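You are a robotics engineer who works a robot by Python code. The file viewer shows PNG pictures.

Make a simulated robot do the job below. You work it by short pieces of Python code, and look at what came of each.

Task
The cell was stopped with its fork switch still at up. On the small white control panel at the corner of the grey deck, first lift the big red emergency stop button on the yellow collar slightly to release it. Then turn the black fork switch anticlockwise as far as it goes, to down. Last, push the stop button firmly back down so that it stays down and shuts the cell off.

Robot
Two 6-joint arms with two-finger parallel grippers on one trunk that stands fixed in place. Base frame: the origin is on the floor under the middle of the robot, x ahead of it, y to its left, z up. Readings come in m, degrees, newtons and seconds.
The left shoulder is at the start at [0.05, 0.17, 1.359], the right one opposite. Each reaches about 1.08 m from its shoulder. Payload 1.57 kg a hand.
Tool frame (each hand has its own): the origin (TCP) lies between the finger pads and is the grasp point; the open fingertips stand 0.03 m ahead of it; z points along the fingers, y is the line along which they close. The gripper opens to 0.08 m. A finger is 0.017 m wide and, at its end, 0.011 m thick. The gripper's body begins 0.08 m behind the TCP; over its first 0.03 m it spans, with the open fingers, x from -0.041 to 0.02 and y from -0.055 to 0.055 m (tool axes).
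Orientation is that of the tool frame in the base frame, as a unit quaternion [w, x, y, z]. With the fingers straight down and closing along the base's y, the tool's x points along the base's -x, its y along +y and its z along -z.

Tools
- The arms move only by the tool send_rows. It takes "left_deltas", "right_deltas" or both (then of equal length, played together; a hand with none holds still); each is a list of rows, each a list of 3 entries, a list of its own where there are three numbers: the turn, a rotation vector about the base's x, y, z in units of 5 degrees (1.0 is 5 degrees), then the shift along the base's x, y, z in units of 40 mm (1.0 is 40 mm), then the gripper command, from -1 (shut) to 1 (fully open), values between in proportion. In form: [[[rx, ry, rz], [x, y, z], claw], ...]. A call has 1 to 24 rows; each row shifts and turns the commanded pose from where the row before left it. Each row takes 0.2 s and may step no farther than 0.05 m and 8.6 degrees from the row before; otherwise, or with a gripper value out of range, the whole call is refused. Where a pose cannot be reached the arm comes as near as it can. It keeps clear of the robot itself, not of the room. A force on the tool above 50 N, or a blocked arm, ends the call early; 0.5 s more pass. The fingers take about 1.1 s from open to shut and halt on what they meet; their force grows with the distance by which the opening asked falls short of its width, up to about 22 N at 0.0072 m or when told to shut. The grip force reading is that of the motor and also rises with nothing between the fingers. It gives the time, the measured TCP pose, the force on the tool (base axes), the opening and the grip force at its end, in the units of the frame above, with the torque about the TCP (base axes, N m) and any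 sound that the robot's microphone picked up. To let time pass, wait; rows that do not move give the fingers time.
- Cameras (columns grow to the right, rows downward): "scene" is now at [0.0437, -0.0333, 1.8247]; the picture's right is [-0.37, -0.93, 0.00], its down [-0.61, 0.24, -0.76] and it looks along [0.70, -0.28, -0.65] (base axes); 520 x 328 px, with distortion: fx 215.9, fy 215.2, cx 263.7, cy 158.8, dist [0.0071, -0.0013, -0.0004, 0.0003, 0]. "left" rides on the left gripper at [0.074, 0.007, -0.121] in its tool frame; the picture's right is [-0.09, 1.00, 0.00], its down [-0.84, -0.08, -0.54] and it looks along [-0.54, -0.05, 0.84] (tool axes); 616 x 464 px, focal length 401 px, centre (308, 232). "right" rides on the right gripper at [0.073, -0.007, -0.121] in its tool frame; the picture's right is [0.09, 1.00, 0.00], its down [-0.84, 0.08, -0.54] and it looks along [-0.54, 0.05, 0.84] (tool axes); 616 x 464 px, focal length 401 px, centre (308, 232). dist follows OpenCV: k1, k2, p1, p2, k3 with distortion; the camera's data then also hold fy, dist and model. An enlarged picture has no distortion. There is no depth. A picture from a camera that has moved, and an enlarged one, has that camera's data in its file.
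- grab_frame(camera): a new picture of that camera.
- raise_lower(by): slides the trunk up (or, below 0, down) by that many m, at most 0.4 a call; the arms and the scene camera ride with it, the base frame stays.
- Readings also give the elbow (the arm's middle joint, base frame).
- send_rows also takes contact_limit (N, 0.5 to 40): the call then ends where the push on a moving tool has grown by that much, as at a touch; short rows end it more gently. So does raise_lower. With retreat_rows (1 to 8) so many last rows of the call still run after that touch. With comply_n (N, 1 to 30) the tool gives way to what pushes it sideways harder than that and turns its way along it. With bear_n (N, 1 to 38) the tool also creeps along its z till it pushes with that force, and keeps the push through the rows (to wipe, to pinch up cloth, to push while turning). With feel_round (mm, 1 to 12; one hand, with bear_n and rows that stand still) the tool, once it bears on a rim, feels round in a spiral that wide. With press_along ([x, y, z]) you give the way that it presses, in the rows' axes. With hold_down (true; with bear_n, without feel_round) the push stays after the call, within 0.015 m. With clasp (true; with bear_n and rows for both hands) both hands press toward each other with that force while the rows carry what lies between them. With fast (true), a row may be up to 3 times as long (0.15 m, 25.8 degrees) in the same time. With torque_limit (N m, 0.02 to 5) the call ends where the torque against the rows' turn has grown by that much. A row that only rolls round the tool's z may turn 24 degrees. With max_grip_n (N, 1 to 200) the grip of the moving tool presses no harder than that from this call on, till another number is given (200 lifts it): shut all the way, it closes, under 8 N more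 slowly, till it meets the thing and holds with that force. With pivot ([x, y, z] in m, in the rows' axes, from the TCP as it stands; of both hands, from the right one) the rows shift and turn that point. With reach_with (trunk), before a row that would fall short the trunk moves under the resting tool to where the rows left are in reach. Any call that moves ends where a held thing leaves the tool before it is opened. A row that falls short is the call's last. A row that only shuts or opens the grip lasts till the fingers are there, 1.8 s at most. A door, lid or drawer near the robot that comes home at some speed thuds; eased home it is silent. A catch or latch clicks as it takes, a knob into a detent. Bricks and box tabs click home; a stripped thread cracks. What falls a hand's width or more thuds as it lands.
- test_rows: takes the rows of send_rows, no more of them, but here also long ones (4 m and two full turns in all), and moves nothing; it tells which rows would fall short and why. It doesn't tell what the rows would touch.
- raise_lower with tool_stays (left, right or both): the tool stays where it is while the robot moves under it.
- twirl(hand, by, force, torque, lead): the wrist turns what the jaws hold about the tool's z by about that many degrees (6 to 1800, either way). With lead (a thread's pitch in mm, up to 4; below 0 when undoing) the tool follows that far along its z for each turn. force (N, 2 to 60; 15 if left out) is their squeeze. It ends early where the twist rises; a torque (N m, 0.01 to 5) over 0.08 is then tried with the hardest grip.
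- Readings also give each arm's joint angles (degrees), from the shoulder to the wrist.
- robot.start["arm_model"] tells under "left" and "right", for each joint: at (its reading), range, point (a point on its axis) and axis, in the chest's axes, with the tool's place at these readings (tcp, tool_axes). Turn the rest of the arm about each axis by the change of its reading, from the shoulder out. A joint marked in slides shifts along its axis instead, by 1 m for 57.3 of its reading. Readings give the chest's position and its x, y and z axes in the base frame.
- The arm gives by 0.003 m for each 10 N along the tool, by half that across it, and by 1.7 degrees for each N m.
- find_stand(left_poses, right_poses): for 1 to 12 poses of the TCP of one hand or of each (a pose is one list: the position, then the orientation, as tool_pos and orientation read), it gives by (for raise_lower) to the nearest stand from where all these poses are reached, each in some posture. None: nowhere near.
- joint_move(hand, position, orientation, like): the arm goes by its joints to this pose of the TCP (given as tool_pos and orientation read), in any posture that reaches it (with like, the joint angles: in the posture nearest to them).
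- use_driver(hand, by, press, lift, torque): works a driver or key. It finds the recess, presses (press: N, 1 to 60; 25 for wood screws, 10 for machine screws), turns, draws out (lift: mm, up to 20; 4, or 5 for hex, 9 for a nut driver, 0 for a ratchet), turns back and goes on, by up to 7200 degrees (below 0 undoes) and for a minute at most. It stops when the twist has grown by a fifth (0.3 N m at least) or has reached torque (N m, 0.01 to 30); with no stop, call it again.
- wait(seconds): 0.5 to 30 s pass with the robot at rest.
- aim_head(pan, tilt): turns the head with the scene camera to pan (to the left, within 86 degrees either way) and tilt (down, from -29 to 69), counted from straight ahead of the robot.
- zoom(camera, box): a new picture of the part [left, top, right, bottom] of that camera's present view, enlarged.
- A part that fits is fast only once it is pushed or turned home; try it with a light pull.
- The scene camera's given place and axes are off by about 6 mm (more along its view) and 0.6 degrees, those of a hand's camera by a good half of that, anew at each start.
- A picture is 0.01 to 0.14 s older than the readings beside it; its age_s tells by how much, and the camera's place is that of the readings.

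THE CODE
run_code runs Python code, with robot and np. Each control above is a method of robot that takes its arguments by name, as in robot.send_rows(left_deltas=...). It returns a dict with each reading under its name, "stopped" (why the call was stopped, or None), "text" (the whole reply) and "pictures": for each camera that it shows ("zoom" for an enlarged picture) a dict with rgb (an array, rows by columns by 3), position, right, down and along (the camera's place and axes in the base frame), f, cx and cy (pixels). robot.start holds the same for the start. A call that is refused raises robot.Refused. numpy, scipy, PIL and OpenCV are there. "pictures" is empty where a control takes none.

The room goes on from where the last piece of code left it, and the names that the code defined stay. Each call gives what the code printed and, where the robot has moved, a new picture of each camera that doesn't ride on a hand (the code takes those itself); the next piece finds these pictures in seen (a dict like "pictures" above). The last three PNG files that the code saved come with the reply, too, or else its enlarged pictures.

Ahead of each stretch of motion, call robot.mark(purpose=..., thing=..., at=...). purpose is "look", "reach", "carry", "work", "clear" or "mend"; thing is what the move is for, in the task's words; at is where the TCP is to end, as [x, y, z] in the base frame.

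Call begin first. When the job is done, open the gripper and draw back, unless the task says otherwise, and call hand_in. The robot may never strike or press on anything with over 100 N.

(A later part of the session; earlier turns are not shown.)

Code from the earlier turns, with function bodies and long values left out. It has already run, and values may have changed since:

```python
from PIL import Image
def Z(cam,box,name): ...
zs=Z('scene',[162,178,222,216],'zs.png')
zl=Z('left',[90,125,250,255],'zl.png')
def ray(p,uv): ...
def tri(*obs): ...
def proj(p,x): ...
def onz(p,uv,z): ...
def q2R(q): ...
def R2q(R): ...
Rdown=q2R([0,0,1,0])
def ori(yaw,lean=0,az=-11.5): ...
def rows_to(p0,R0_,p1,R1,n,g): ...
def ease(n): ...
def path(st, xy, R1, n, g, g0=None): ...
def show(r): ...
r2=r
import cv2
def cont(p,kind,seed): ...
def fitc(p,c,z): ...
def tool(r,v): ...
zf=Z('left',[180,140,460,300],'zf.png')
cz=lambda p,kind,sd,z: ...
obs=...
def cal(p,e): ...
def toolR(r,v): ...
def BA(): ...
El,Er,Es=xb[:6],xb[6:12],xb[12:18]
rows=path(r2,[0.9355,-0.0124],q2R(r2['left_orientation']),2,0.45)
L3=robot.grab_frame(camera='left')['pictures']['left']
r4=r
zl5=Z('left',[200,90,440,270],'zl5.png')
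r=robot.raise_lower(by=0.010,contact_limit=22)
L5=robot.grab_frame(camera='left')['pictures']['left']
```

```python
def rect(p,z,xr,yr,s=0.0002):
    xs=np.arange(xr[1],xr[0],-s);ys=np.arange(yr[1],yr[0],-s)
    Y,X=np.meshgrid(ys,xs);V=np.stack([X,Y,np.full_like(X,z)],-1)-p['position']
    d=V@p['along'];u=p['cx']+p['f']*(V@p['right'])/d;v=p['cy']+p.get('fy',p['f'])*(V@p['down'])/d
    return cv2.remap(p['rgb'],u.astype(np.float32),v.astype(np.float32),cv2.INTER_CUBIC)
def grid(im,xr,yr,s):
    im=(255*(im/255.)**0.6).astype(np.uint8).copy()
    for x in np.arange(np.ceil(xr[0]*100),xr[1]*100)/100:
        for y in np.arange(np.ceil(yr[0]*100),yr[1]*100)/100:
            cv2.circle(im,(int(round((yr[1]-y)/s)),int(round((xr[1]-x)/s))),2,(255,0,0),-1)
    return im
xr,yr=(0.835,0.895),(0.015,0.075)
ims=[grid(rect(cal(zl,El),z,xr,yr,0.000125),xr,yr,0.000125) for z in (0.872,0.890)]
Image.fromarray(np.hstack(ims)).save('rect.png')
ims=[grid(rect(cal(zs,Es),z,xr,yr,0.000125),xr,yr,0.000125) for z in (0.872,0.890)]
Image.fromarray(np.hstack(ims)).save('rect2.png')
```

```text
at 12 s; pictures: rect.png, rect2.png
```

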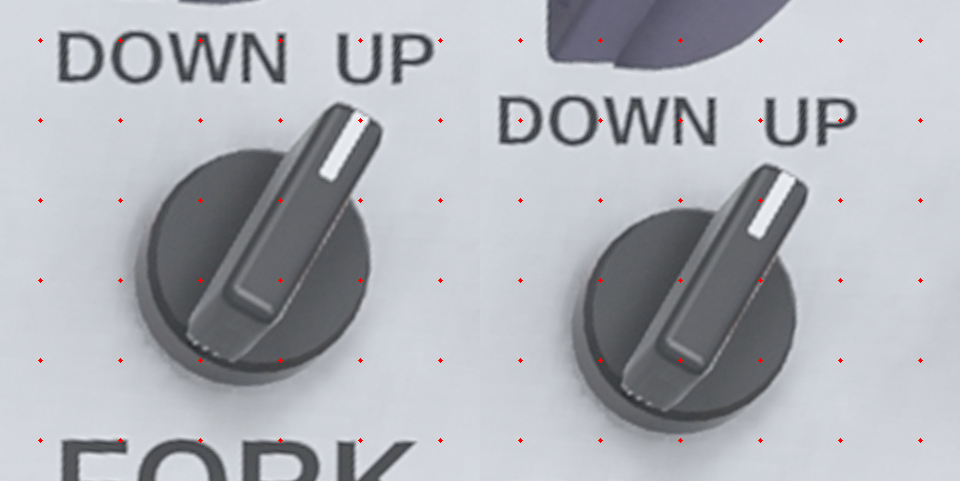

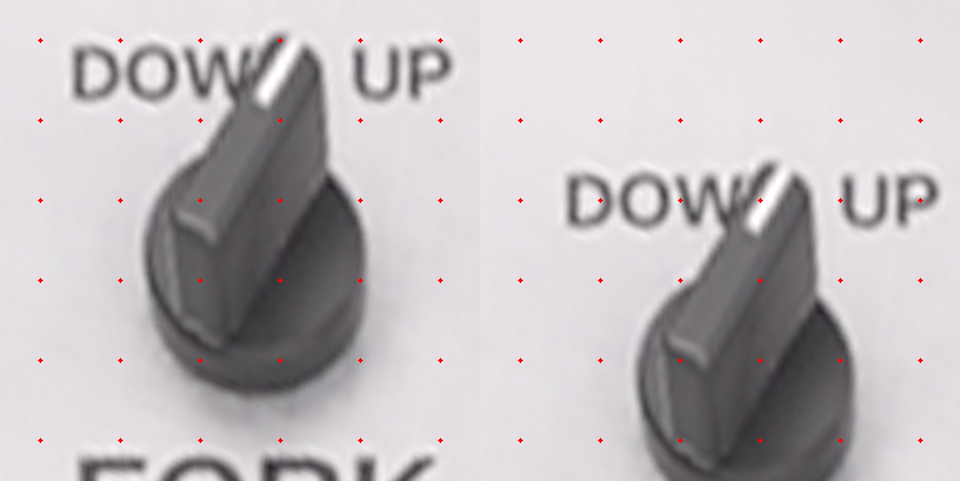

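```python
robot.mark(purpose='clear',thing='big red emergency stop button',at=[0.9346,-0.0134,0.94])
r=robot.send_rows(left_deltas=[[[0,0,0],[0,0,0],0.35]]);show(r)
r=robot.raise_lower(by=0.032);show(r)
rows=path(r,[0.862,0.0433],ori(-30,0),7,-0.3)
t=robot.test_rows(left_deltas=rows)['text'];print(t)
if 'every row' in t and r['left_tool_pos'][2]>0.936:
    robot.mark(purpose='reach',thing='black fork switch',at=[0.862,0.0433,0.908])
    r=robot.send_rows(left_deltas=rows);show(r)
r6=r
L6=robot.grab_frame(camera='left')['pictures']['left'];Image.fromarray(L6['rgb']).save('L6.png')
zl7=Z('left',[230,90,400,220],'zl7.png')
```

```text
{'stopped': None, 'time': 12.8, 'left_tool_pos': [0.9344, -0.013, 0.9083], 'left_orientation': [0.069, 0.099, 0.993, -0.006], 'left_ft_force': [-0.2, -0.1, 1.2], 'left_ft_torque': [-0.02, 0.01, -0.01], 'left_grip_width': 0.0544, 'left_grip_force': 0.0, 'left_joint angles': [-11.7, 0.0, 13.5, 13.5, -0.1, -82.0, 0.2]}
  | left joints allow a turn about the tool's z of: [170.0, -170.0]
  | chest position: [0.0019, -0.0, 1.1274]
{'stopped': None, 'time': 13.9, 'left_tool_pos': [0.9365, -0.0134, 0.9403], 'left_orientation': [0.069, 0.099, 0.993, -0.006], 'left_ft_force': [-0.5, 0.3, 0.5], 'left_ft_torque': [0.0, -0.01, 0.01], 'left_grip_width': 0.0544, 'left_grip_force': 0.1, 'left_joint angles': [-11.7, 0.0, 13.6, 13.6, -0.1, -82.0, 0.2]}
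  | chest position: [0.0016, 0.0004, 1.16]
every row is in reach
{'stopped': None, 'time': 15.8, 'left_tool_pos': [0.8599, 0.0456, 0.9389], 'left_orientation': [0.003, 0.261, 0.965, -0.001], 'left_ft_force': [0.4, -0.1, 0.4], 'left_ft_torque': [0.0, -0.01, 0.0], 'left_grip_width': 0.0281, 'left_grip_force': 0.2, 'left_joint angles': [-8.8, 0.0, 12.0, 12.0, 0.0, -89.5, -21.4]}
  | left joints allow a turn about the tool's z of: [150.0, -190.0]
  | chest position: [0.0014, 0.0006, 1.16]
zl7.png (464, 616, 3) {'position': array([0.7986, 0.0868, 1.0599]), 'right': array([0.5802, 0.8145, 0.0031]), 'down': array([ 0.681 , -0.4872,  0.5467]), 'along': array([ 0.4468, -0.315 , -0.8373]), 'f': 1430.7, 'cx': 283.0, 'cy': 506.8, 'age_s': 0.048}
at 16 s; pictures: scene, L6.png, zl7.png
```

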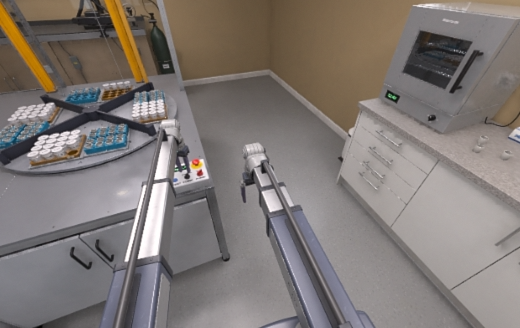

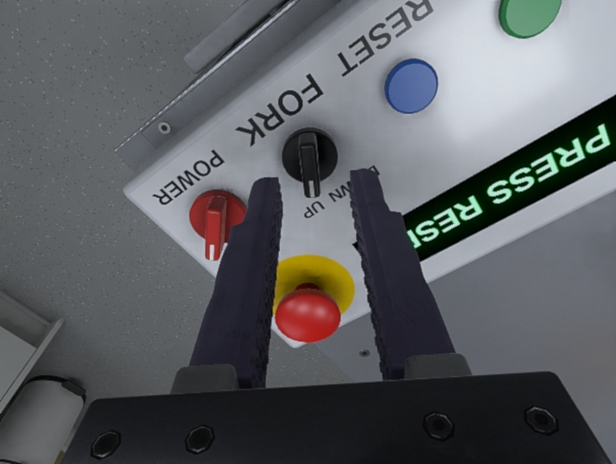

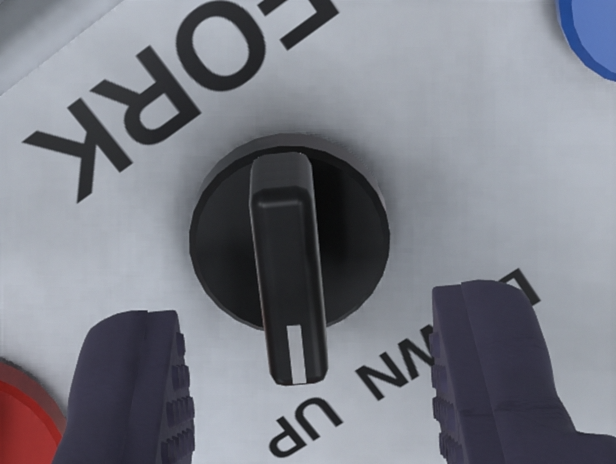

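```python
obs['fmark'].append(('l',zl7,(295.5,354)))
obs['blue'].append(('l',L6,(411.5,87)))
obs['fdisc']=[('l',zl,(390,106)),('l',zl7,(289.5,239))]
obs['fback']=[('l',zl,(389,85)),('l',zl7,(280,203))]
xb=BA();El,Er,Es=xb[:6],xb[6:12],xb[12:18]
ims=[grid(rect(cal(zl7,El),z,xr,yr,0.000125),xr,yr,0.000125) for z in (0.873,0.890)]
Image.fromarray(np.hstack(ims)).save('rect.png')
```

```text
rms 0.47768738597994054
l [-3.5 -4.3 -2.5] [-0.09  0.03  0.36]
r [-3.3  1.3 -1.6] [-0.26  0.01 -0.03]
s [-2.4  2.  -7.9] [-0.28 -0.04 -0.34]
[0.0094 0.031  0.0004]
red [ 0.9344 -0.0124  0.8816]
yel [ 0.9335 -0.0122  0.8679]
disp [0.9536 0.0306 0.8678]
disp2 [0.919 0.031 0.867]
disp3 [0.9538 0.1799 0.868 ]
disp4 [0.9187 0.1802 0.8679]
I1 [ 0.89   -0.0298  0.8679]
I2 [ 0.8825 -0.0298  0.8663]
0 [ 0.8862 -0.0077  0.8673]
scr [ 1.216 -0.039  0.819]
scr2 [ 1.0576 -0.039   0.8195]
green [0.8584 0.1555 0.8722]
blue [0.8573 0.1001 0.8734]
scr3 [0.8088 0.1704 0.8214]
pmark [ 0.8652 -0.0243  0.8903]
fmark [0.8647 0.0391 0.8913]
fdisc [0.8583 0.0428 0.8712]
fback [0.8509 0.0459 0.8763]
at 16 s; pictures: rect.png
```

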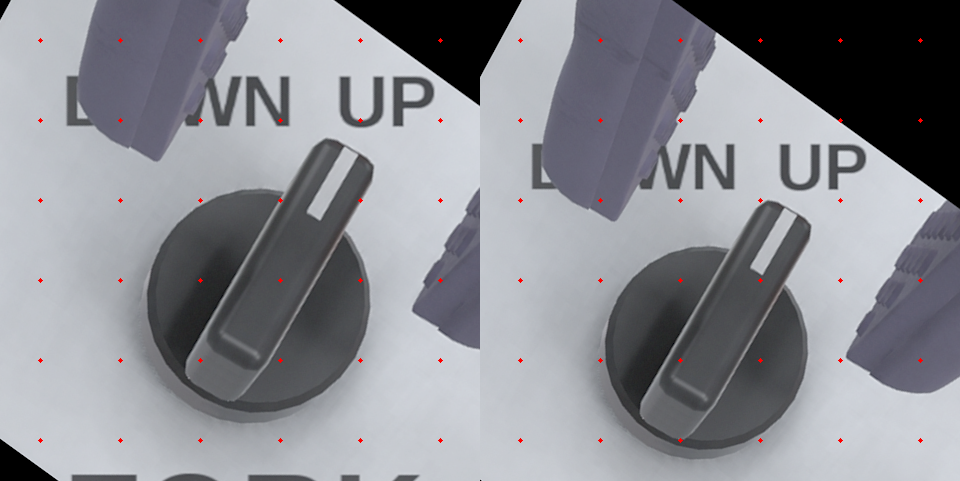

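```python
def totool(r,P): return q2R(r['left_orientation']).inv().apply(np.array(P)-r['left_tool_pos'])
def ontool(r,p,uv,zt):
    o,d=ray(p,uv);o=totool(r,o);d=q2R(r['left_orientation']).inv().apply(d);return o+d*(zt-o[2])/d[2]
c7=cal(zl7,El)
for uv in [(177,310),(433,286)]: print(ontool(r6,c7,uv,0.0305).round(4))
for uv in [(113,147),(129,217),(479,114),(476,188)]: print('zf',ontool(r2,cal(zf,El),uv,0.0305).round(4))
for z in (0.872,0.874):
    P=onz(c7,(289.5,239),z);print(P.round(4),totool(r6,P).round(4))
for uv in [(280,203),(298,384)]:
    P=onz(c7,uv,0.890);print(P.round(4),totool(r6,P).round(4))
print('cam in tool',totool(r6,zl7['position']).round(4),totool(r2,zf['position']).round(4),totool(r4,zl5['position']).round(4))
P=onz(cal(zl5,El),(296,272),0.8815);print('red in grip',P.round(4),totool(r4,P).round(4))
```

```text
[ 0.0087 -0.0164  0.0305]
[0.0088 0.0133 0.0305]
zf [ 0.0096 -0.0342  0.0305]
zf [-0.0058 -0.0341  0.0305]
zf [0.0094 0.0345 0.0305]
zf [-0.0061  0.0342  0.0305]
[0.8573 0.0429 0.872 ] [ 0.0013 -0.0036  0.0669]
[0.8567 0.0434 0.874 ] [ 0.0021 -0.0035  0.0649]
[0.8466 0.049  0.89  ] [ 0.0135 -0.0038  0.0488]
[0.8687 0.036  0.89  ] [-0.0121 -0.0039  0.049 ]
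cam in tool [ 0.0729  0.0046 -0.1215] [ 0.0739  0.0072 -0.1209] [ 0.0742  0.0071 -0.1221]
red in grip [ 0.9337 -0.0121  0.8815] [0.005  0.0004 0.0201]
at 16 s; pictures: none, as the robot has not moved
```

```python
robot.mark(purpose='reach',thing='black fork switch',at=[0.859,0.043,0.909])
r=robot.raise_lower(by=-0.030,contact_limit=5);show(r)
zl8=Z('left',[230,110,400,240],'zl8.png')
if r['stopped'] is None:
    r=robot.send_rows(left_deltas=[[[0,0,0],[-0.0016/0.04,-0.0011/0.04,0],-0.55],[[0,0,0],[0,0,0],-1]]);show(r)
r7=r
zl9=Z('left',[230,110,400,240],'zl9.png')
zs6=Z('scene',[145,135,225,185],'zs6.png')
```

```text
{'stopped': None, 'time': 18.4, 'left_tool_pos': [0.8605, 0.0419, 0.9094], 'left_orientation': [0.003, 0.261, 0.965, -0.001], 'left_ft_force': [-0.2, 1.0, 0.4], 'left_ft_torque': [-0.01, -0.04, 0.01], 'left_grip_width': 0.0281, 'left_grip_force': 0.0, 'left_joint angles': [-8.9, 0.0, 12.0, 12.0, 0.0, -89.6, -21.3]}
  | chest position: [0.0005, 0.0001, 1.131]
zl8.png (464, 616, 3) {'position': array([0.7998, 0.087 , 1.0306]), 'right': array([0.5804, 0.8143, 0.0036]), 'down': array([ 0.6806, -0.4875,  0.547 ]), 'along': array([ 0.4472, -0.3149, -0.8371]), 'f': 1430.7, 'cx': 283.0, 'cy': 435.4, 'age_s': 0.042}
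{'stopped': None, 'time': 19.5, 'left_tool_pos': [0.8598, 0.0417, 0.9097], 'left_orientation': [0.002, 0.26, 0.966, 0.0], 'left_ft_force': [1.2, 1.0, -0.1], 'left_ft_torque': [0.03, -0.03, 0.04], 'left_grip_width': 0.0078, 'left_grip_force': 22.0, 'left_joint angles': [-8.9, 0.0, 11.9, 11.9, 0.0, -89.6, -21.1]}
  | left joints allow a turn about the tool's z of: [150.0, -190.0]
  | chest position: [0.0005, 0.0002, 1.131]
zl9.png (464, 616, 3) {'position': array([0.7968, 0.084 , 1.0302]), 'right': array([0.5787, 0.8155, 0.0023]), 'down': array([ 0.6821, -0.4857,  0.5467]), 'along': array([ 0.4469, -0.3148, -0.8374]), 'f': 1430.7, 'cx': 283.0, 'cy': 435.4, 'age_s': 0.02}
zs6.png (327, 520, 3) {'position': array([ 0.0437, -0.0334,  1.5964]), 'right': array([-3.736e-01, -9.276e-01,  1.000e-04]), 'down': array([-0.6056,  0.2438, -0.7575]), 'along': array([ 0.7026, -0.2831, -0.6528]), 'f': 1407.4, 'cx': 772.3, 'cy': 155.7, 'age_s': 0.035}
at 20 s; pictures: scene, zl8.png, zl9.png, zs6.png
```

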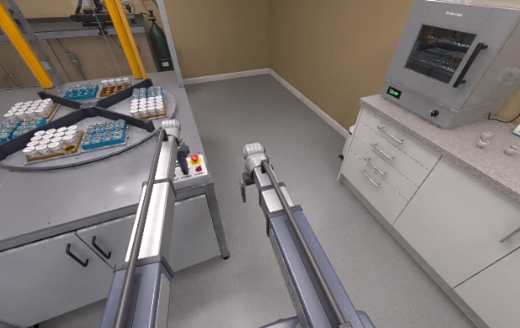

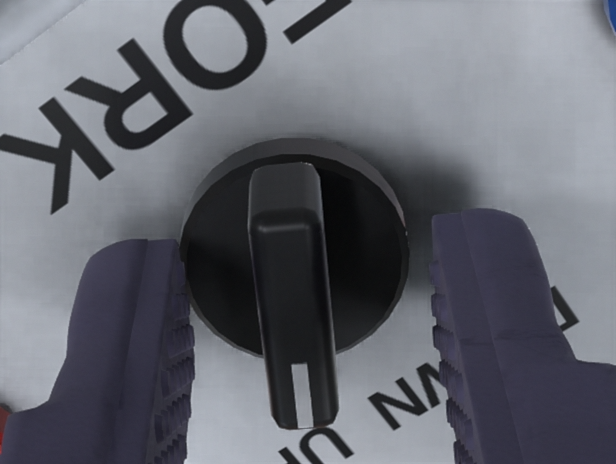

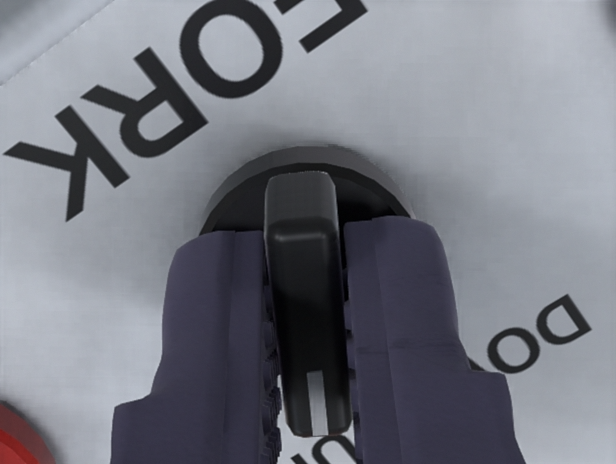

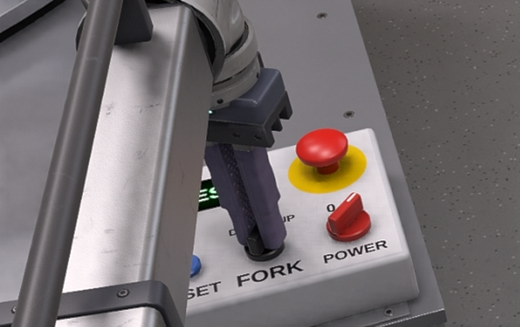

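```python
rows=[[[0,0,a/5],[0,0,0],-1] for a in [3]+[6]*8+[4,3,2,2,2,2]]
t=robot.test_rows(left_deltas=rows)['text'];print(t)
robot.mark(purpose='work',thing='black fork switch',at=[0.859,0.042,0.909])
r=robot.send_rows(left_deltas=rows,torque_limit=0.3);show(r);r8=r
print('yaw',(q2R(r['left_orientation'])*Rdown.inv()).as_euler('zyx',degrees=True))
L8=robot.grab_frame(camera='left')['pictures']['left'];Image.fromarray(L8['rgb']).save('L8.png')
zl10=Z('left',[230,110,400,240],'zl10.png')
zs7=Z('scene',[145,135,225,185],'zs7.png')
```

```text
every row is in reach
{'stopped': 'stopped in row 14 (left hand): the torque grew by the amount asked; the commanded pose is now the measured one', 'time': 22.7, 'left_tool_pos': [0.8588, 0.0438, 0.9088], 'left_orientation': [0.003, -0.261, 0.965, 0.001], 'left_ft_force': [0.1, 1.4, -0.6], 'left_ft_torque': [-0.03, -0.05, -0.07], 'left_grip_width': 0.0078, 'left_grip_force': 22.1, 'left_joint angles': [-8.9, 0.0, 11.9, 11.9, -0.2, -89.7, 39.1]}
  | left joints allow a turn about the tool's z of: [210.0, -130.0]
  | chest position: [0.0004, 0.0002, 1.131]
  | heard: click
  | stopped in row 14 (left hand): the torque grew by the amount asked; the commanded pose is now the measured one
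yaw [30.26947834 -0.30203007  0.20043832]
zl10.png (464, 616, 3) {'position': array([0.7907, 0.0119, 1.0298]), 'right': array([-0.418 ,  0.9085,  0.0013]), 'down': array([0.761 , 0.3494, 0.5466]), 'along': array([ 0.496 ,  0.2295, -0.8375]), 'f': 1430.7, 'cx': 283.0, 'cy': 435.4, 'age_s': 0.019}
zs7.png (327, 520, 3) {'position': array([ 0.0436, -0.0332,  1.5964]), 'right': array([-3.736e-01, -9.276e-01,  3.000e-04]), 'down': array([-0.6056,  0.2437, -0.7576]), 'along': array([ 0.7027, -0.2832, -0.6527]), 'f': 1407.4, 'cx': 772.3, 'cy': 155.7, 'age_s': 0.034}
at 23 s; pictures: scene, L8.png, zl10.png, zs7.png
```

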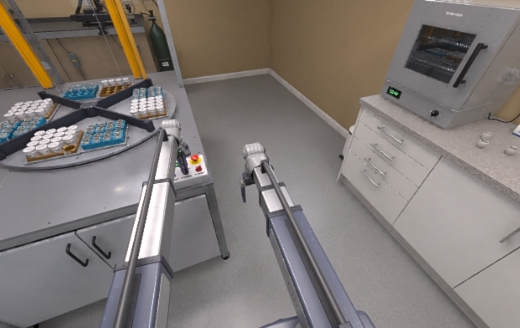

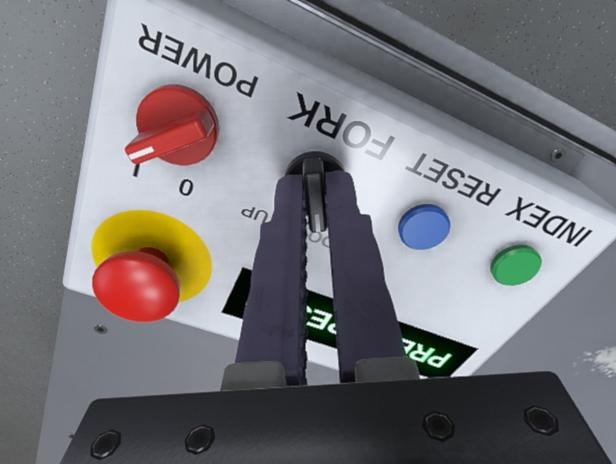

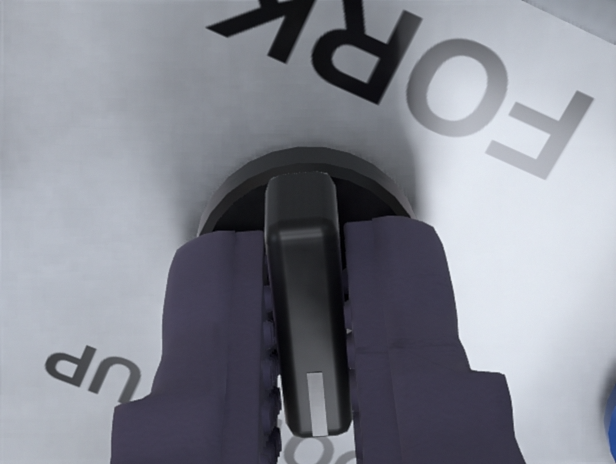

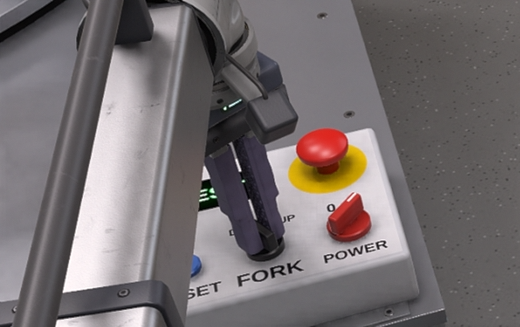

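```python
robot.mark(purpose='clear',thing='black fork switch',at=[0.859,0.043,0.940])
r=robot.send_rows(left_deltas=[[[0,0,0],[0,0,0],-0.45]]);show(r)
r=robot.raise_lower(by=0.031);show(r)
zl11=Z('left',[230,90,400,220],'zl11.png')
rr=dict(r);rr['left_tool_pos']=[0.8592,0.0428,r['left_tool_pos'][2]]
rows=path(rr,[0.9325,-0.0122],ori(30,7.5),7,-1)
t=robot.test_rows(left_deltas=rows)['text'];print(t)
if 'every row' in t and r['left_tool_pos'][2]>0.936:
    robot.mark(purpose='reach',thing='big red emergency stop button',at=[0.9325,-0.0122,0.942])
    r=robot.send_rows(left_deltas=rows);show(r)
r9=r
L9=robot.grab_frame(camera='left')['pictures']['left'];Image.fromarray(L9['rgb']).save('L9.png')
zs8=Z('scene',[145,135,225,190],'zs8.png')
```

```text
{'stopped': None, 'time': 24.4, 'left_tool_pos': [0.8596, 0.0428, 0.9094], 'left_orientation': [0.002, -0.26, 0.966, 0.001], 'left_ft_force': [-0.8, 0.1, 0.9], 'left_ft_torque': [0.02, -0.01, 0.02], 'left_grip_width': 0.0215, 'left_grip_force': 0.1, 'left_joint angles': [-9.0, 0.0, 11.9, 11.9, -0.2, -89.7, 39.0]}
  | left joints allow a turn about the tool's z of: [210.0, -130.0]
  | chest position: [0.0004, 0.0001, 1.131]
{'stopped': None, 'time': 25.5, 'left_tool_pos': [0.8582, 0.0432, 0.9402], 'left_orientation': [0.002, -0.26, 0.966, 0.001], 'left_ft_force': [-0.3, 0.6, -0.2], 'left_ft_torque': [0.02, -0.02, 0.04], 'left_grip_width': 0.0215, 'left_grip_force': 0.0, 'left_joint angles': [-9.0, 0.0, 12.0, 12.0, -0.2, -89.7, 39.0]}
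  | chest position: [0.0022, -0.0004, 1.1603]
zl11.png (464, 616, 3) {'position': array([0.7907, 0.0105, 1.061 ]), 'right': array([-4.194e-01,  9.078e-01, -2.000e-04]), 'down': array([0.76  , 0.3512, 0.5468]), 'along': array([ 0.4965,  0.2291, -0.8373]), 'f': 1430.7, 'cx': 283.0, 'cy': 506.8, 'age_s': 0.03}
every row is in reach
{'stopped': None, 'time': 27.1, 'left_tool_pos': [0.9328, -0.0125, 0.9422], 'left_orientation': [0.058, -0.258, 0.964, -0.028], 'left_ft_force': [-0.1, 0.0, -0.1], 'left_ft_torque': [-0.04, -0.02, -0.02], 'left_grip_width': 0.0, 'left_grip_force': 16.9, 'left_joint angles': [-11.7, 0.0, 13.5, 13.5, -0.2, -82.5, 41.8]}
  | left joints allow a turn about the tool's z of: [210.0, -130.0]
  | chest position: [0.0023, -0.0005, 1.1603]
zs8.png (327, 520, 3) {'position': array([ 0.0438, -0.0338,  1.6273]), 'right': array([-0.3737, -0.9276,  0.    ]), 'down': array([-0.6056,  0.244 , -0.7574]), 'along': array([ 0.7026, -0.283 , -0.6529]), 'f': 1282.8, 'cx': 726.9, 'cy': 141.5, 'age_s': 0.027}
at 27 s; pictures: scene, zl11.png, L9.png, zs8.png
```

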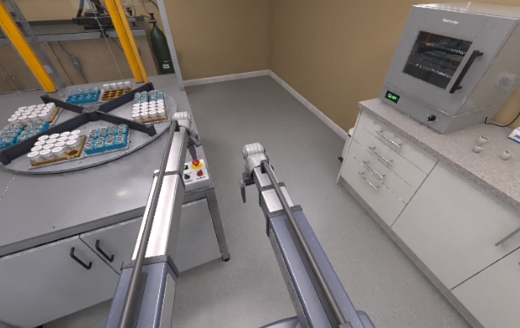

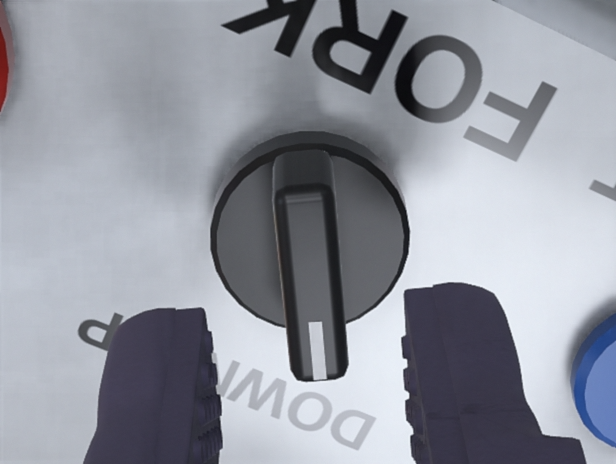

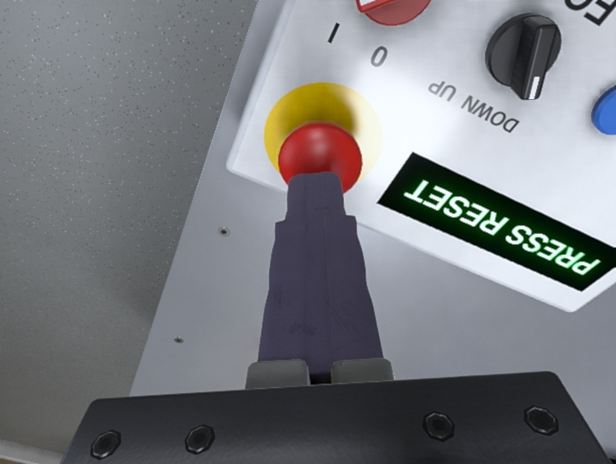

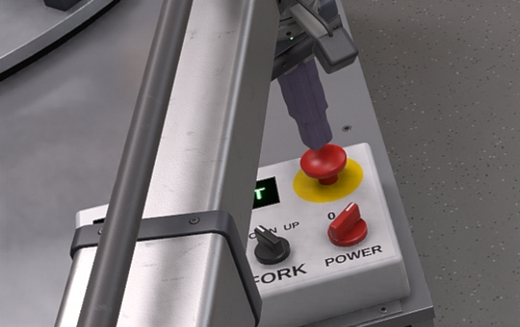

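```python
P=onz(cal(L9,El),(320.5,163),0.888);T=tool(r9,[0,0,0.03]);print(P.round(4),T.round(4))
if np.linalg.norm((P-T)[:2])<0.007:
    robot.mark(purpose='work',thing='big red emergency stop button',at=[0.9325,-0.0122,0.918])
    r=robot.raise_lower(by=-0.036,contact_limit=35);show(r);r10=r
    L10=robot.grab_frame(camera='left')['pictures']['left'];Image.fromarray(L10['rgb']).save('L10.png')
    zs9=Z('scene',[145,135,225,190],'zs9.png')
```

```text
[ 0.9336 -0.0131  0.888 ] [ 0.9366 -0.0132  0.9124]
{'stopped': 'the force on the tool changed by as much as was asked; the commanded pose is now the measured one', 'time': 29.2, 'left_tool_pos': [0.933, -0.012, 0.9239], 'left_orientation': [0.063, -0.259, 0.963, -0.032], 'left_ft_force': [-2.4, 0.5, 38.6], 'left_ft_torque': [-0.09, 0.25, 0.03], 'left_grip_width': 0.0, 'left_grip_force': 17.2, 'left_joint angles': [-11.6, 0.0, 13.5, 13.5, 0.1, -82.1, 41.7]}
  | chest position: [-0.0032, 0.0, 1.1394]
  | heard: click
  | stopped: the force on the tool changed by as much as was asked; the commanded pose is now the measured one
zs9.png (327, 520, 3) {'position': array([ 0.0383, -0.0336,  1.6064]), 'right': array([-0.3737, -0.9276, -0.0012]), 'down': array([-0.6029,  0.2439, -0.7596]), 'along': array([ 0.7049, -0.2831, -0.6504]), 'f': 1282.8, 'cx': 726.9, 'cy': 141.5, 'age_s': 0.031}
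at 29 s; pictures: scene, L10.png, zs9.png
```

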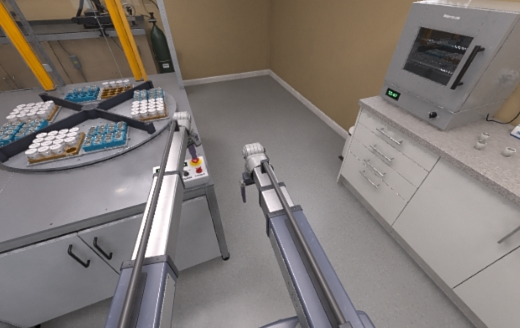

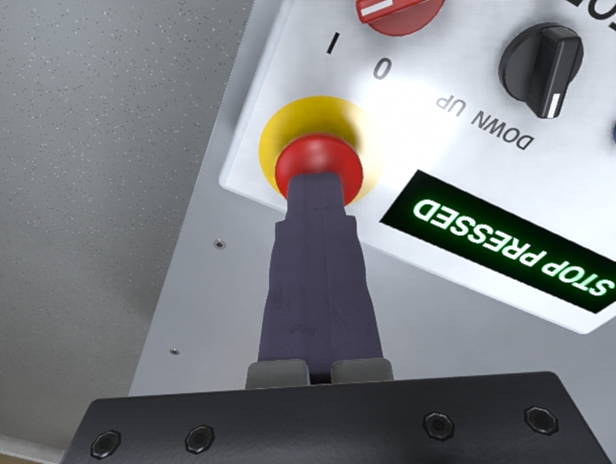

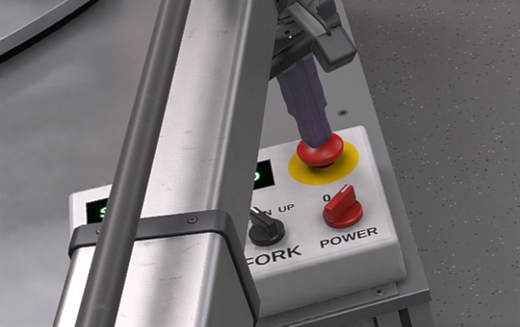

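```python
robot.mark(purpose='clear',thing='big red emergency stop button',at=[0.84,0.007,1.04])
r=robot.raise_lower(by=0.12);show(r)
rows=path(r,[0.84,0.007],q2R(r['left_orientation']),7,1)
t=robot.test_rows(left_deltas=rows)['text'];print(t)
if 'every row' in t and r['left_tool_pos'][2]>1.0:
    r=robot.send_rows(left_deltas=rows);show(r)
L11=robot.grab_frame(camera='left')['pictures']['left'];Image.fromarray(L11['rgb']).save('L11.png')
zs10=Z('scene',[150,160,230,215],'zs10.png')
u=proj(cal(L11,El),[0.935,-0.0125,0.88]);print(u)
zl12=Z('left',[int(u[0]-70),int(u[1]-60),int(u[0]+70),int(u[1]+45)],'zl12.png')
for z in (0.8815,0.888): print(z,proj(cal(zs10,Es),[0.9344,-0.0124,z]).round(),proj(cal(zl12,El),[0.9344,-0.0124,z]).round())
print('collar',proj(cal(zs10,Es),[0.9335,-0.0122,0.8679]).round(),proj(cal(zl12,El),[0.9335,-0.0122,0.8679]).round())
```

```text
{'stopped': None, 'time': 30.9, 'left_tool_pos': [0.935, -0.012, 1.0406], 'left_orientation': [0.061, -0.259, 0.964, -0.029], 'left_ft_force': [0.2, -0.2, 1.2], 'left_ft_torque': [0.01, -0.04, -0.01], 'left_grip_width': 0.0, 'left_grip_force': 17.6, 'left_joint angles': [-11.7, 0.0, 13.6, 13.6, -0.2, -82.2, 41.8]}
  | chest position: [-0.0001, -0.0008, 1.2599]
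every row is in reach
{'stopped': None, 'time': 33.1, 'left_tool_pos': [0.8407, 0.0065, 1.041], 'left_orientation': [0.063, -0.259, 0.963, -0.028], 'left_ft_force': [-0.2, 0.2, 0.3], 'left_ft_torque': [-0.01, 0.02, 0.0], 'left_grip_width': 0.0796, 'left_grip_force': 0.1, 'left_joint angles': [-11.7, 0.0, 10.8, 10.8, -0.2, -82.0, 41.9]}
  | left joints allow a turn about the tool's z of: [210.0, -130.0]
  | chest position: [0.002, -0.0021, 1.2592]
zs10.png (327, 520, 3) {'position': array([ 0.0437, -0.0337,  1.7258]), 'right': array([-0.3737, -0.9276,  0.    ]), 'down': array([-0.6055,  0.2439, -0.7575]), 'along': array([ 0.7027, -0.2831, -0.6528]), 'f': 1280.9, 'cx': 696.7, 'cy': -7.1, 'age_s': 0.02}
[256.93352972 179.59493097]
zl12.png (464, 616, 3) {'position': array([ 0.7561, -0.0223,  1.1519]), 'right': array([-0.4152,  0.9063, -0.0785]), 'down': array([0.6826, 0.3673, 0.6318]), 'along': array([ 0.6015,  0.2088, -0.7712]), 'f': 1763.7, 'cx': 536.8, 'cy': 498.2, 'age_s': 0.038}
0.8815 [317.  97.] [312. 270.]
0.888 [315.  92.] [306. 289.]
collar [319. 108.] [327. 228.]
at 33 s; pictures: scene, L11.png, zs10.png, zl12.png
```

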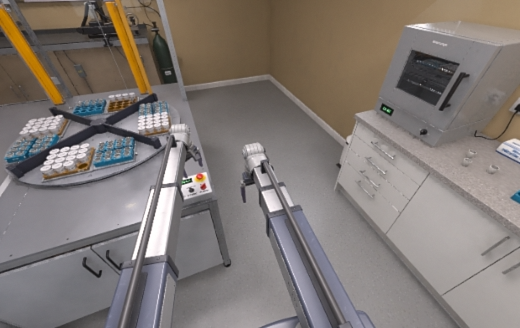

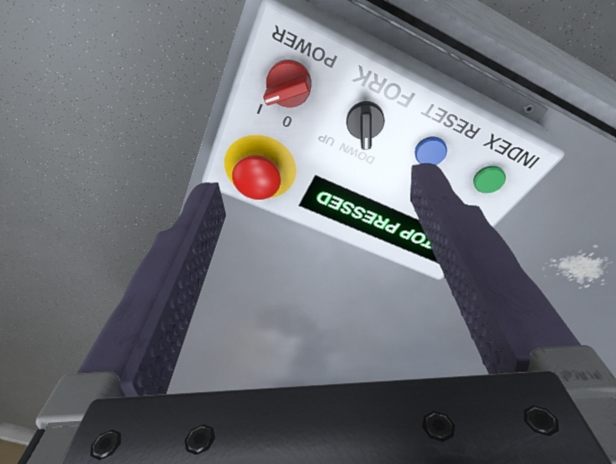

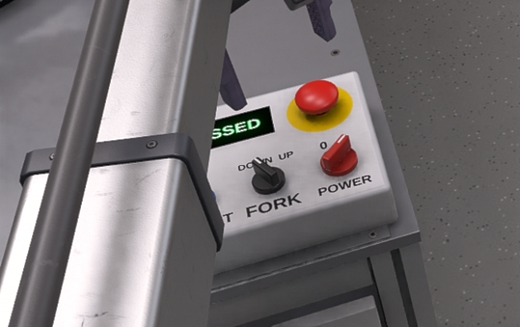

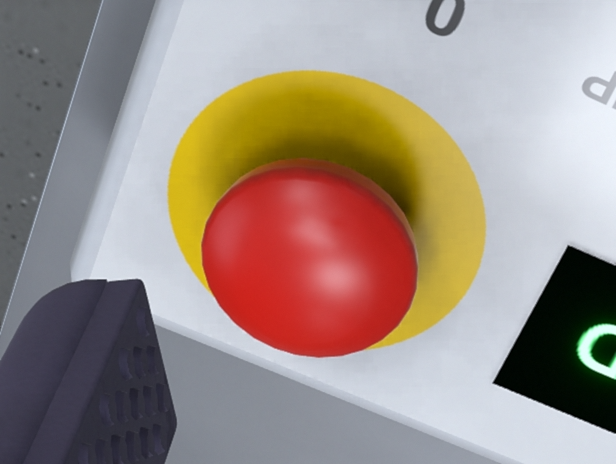

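Request:
hand_in()

```text
Handed in.
```

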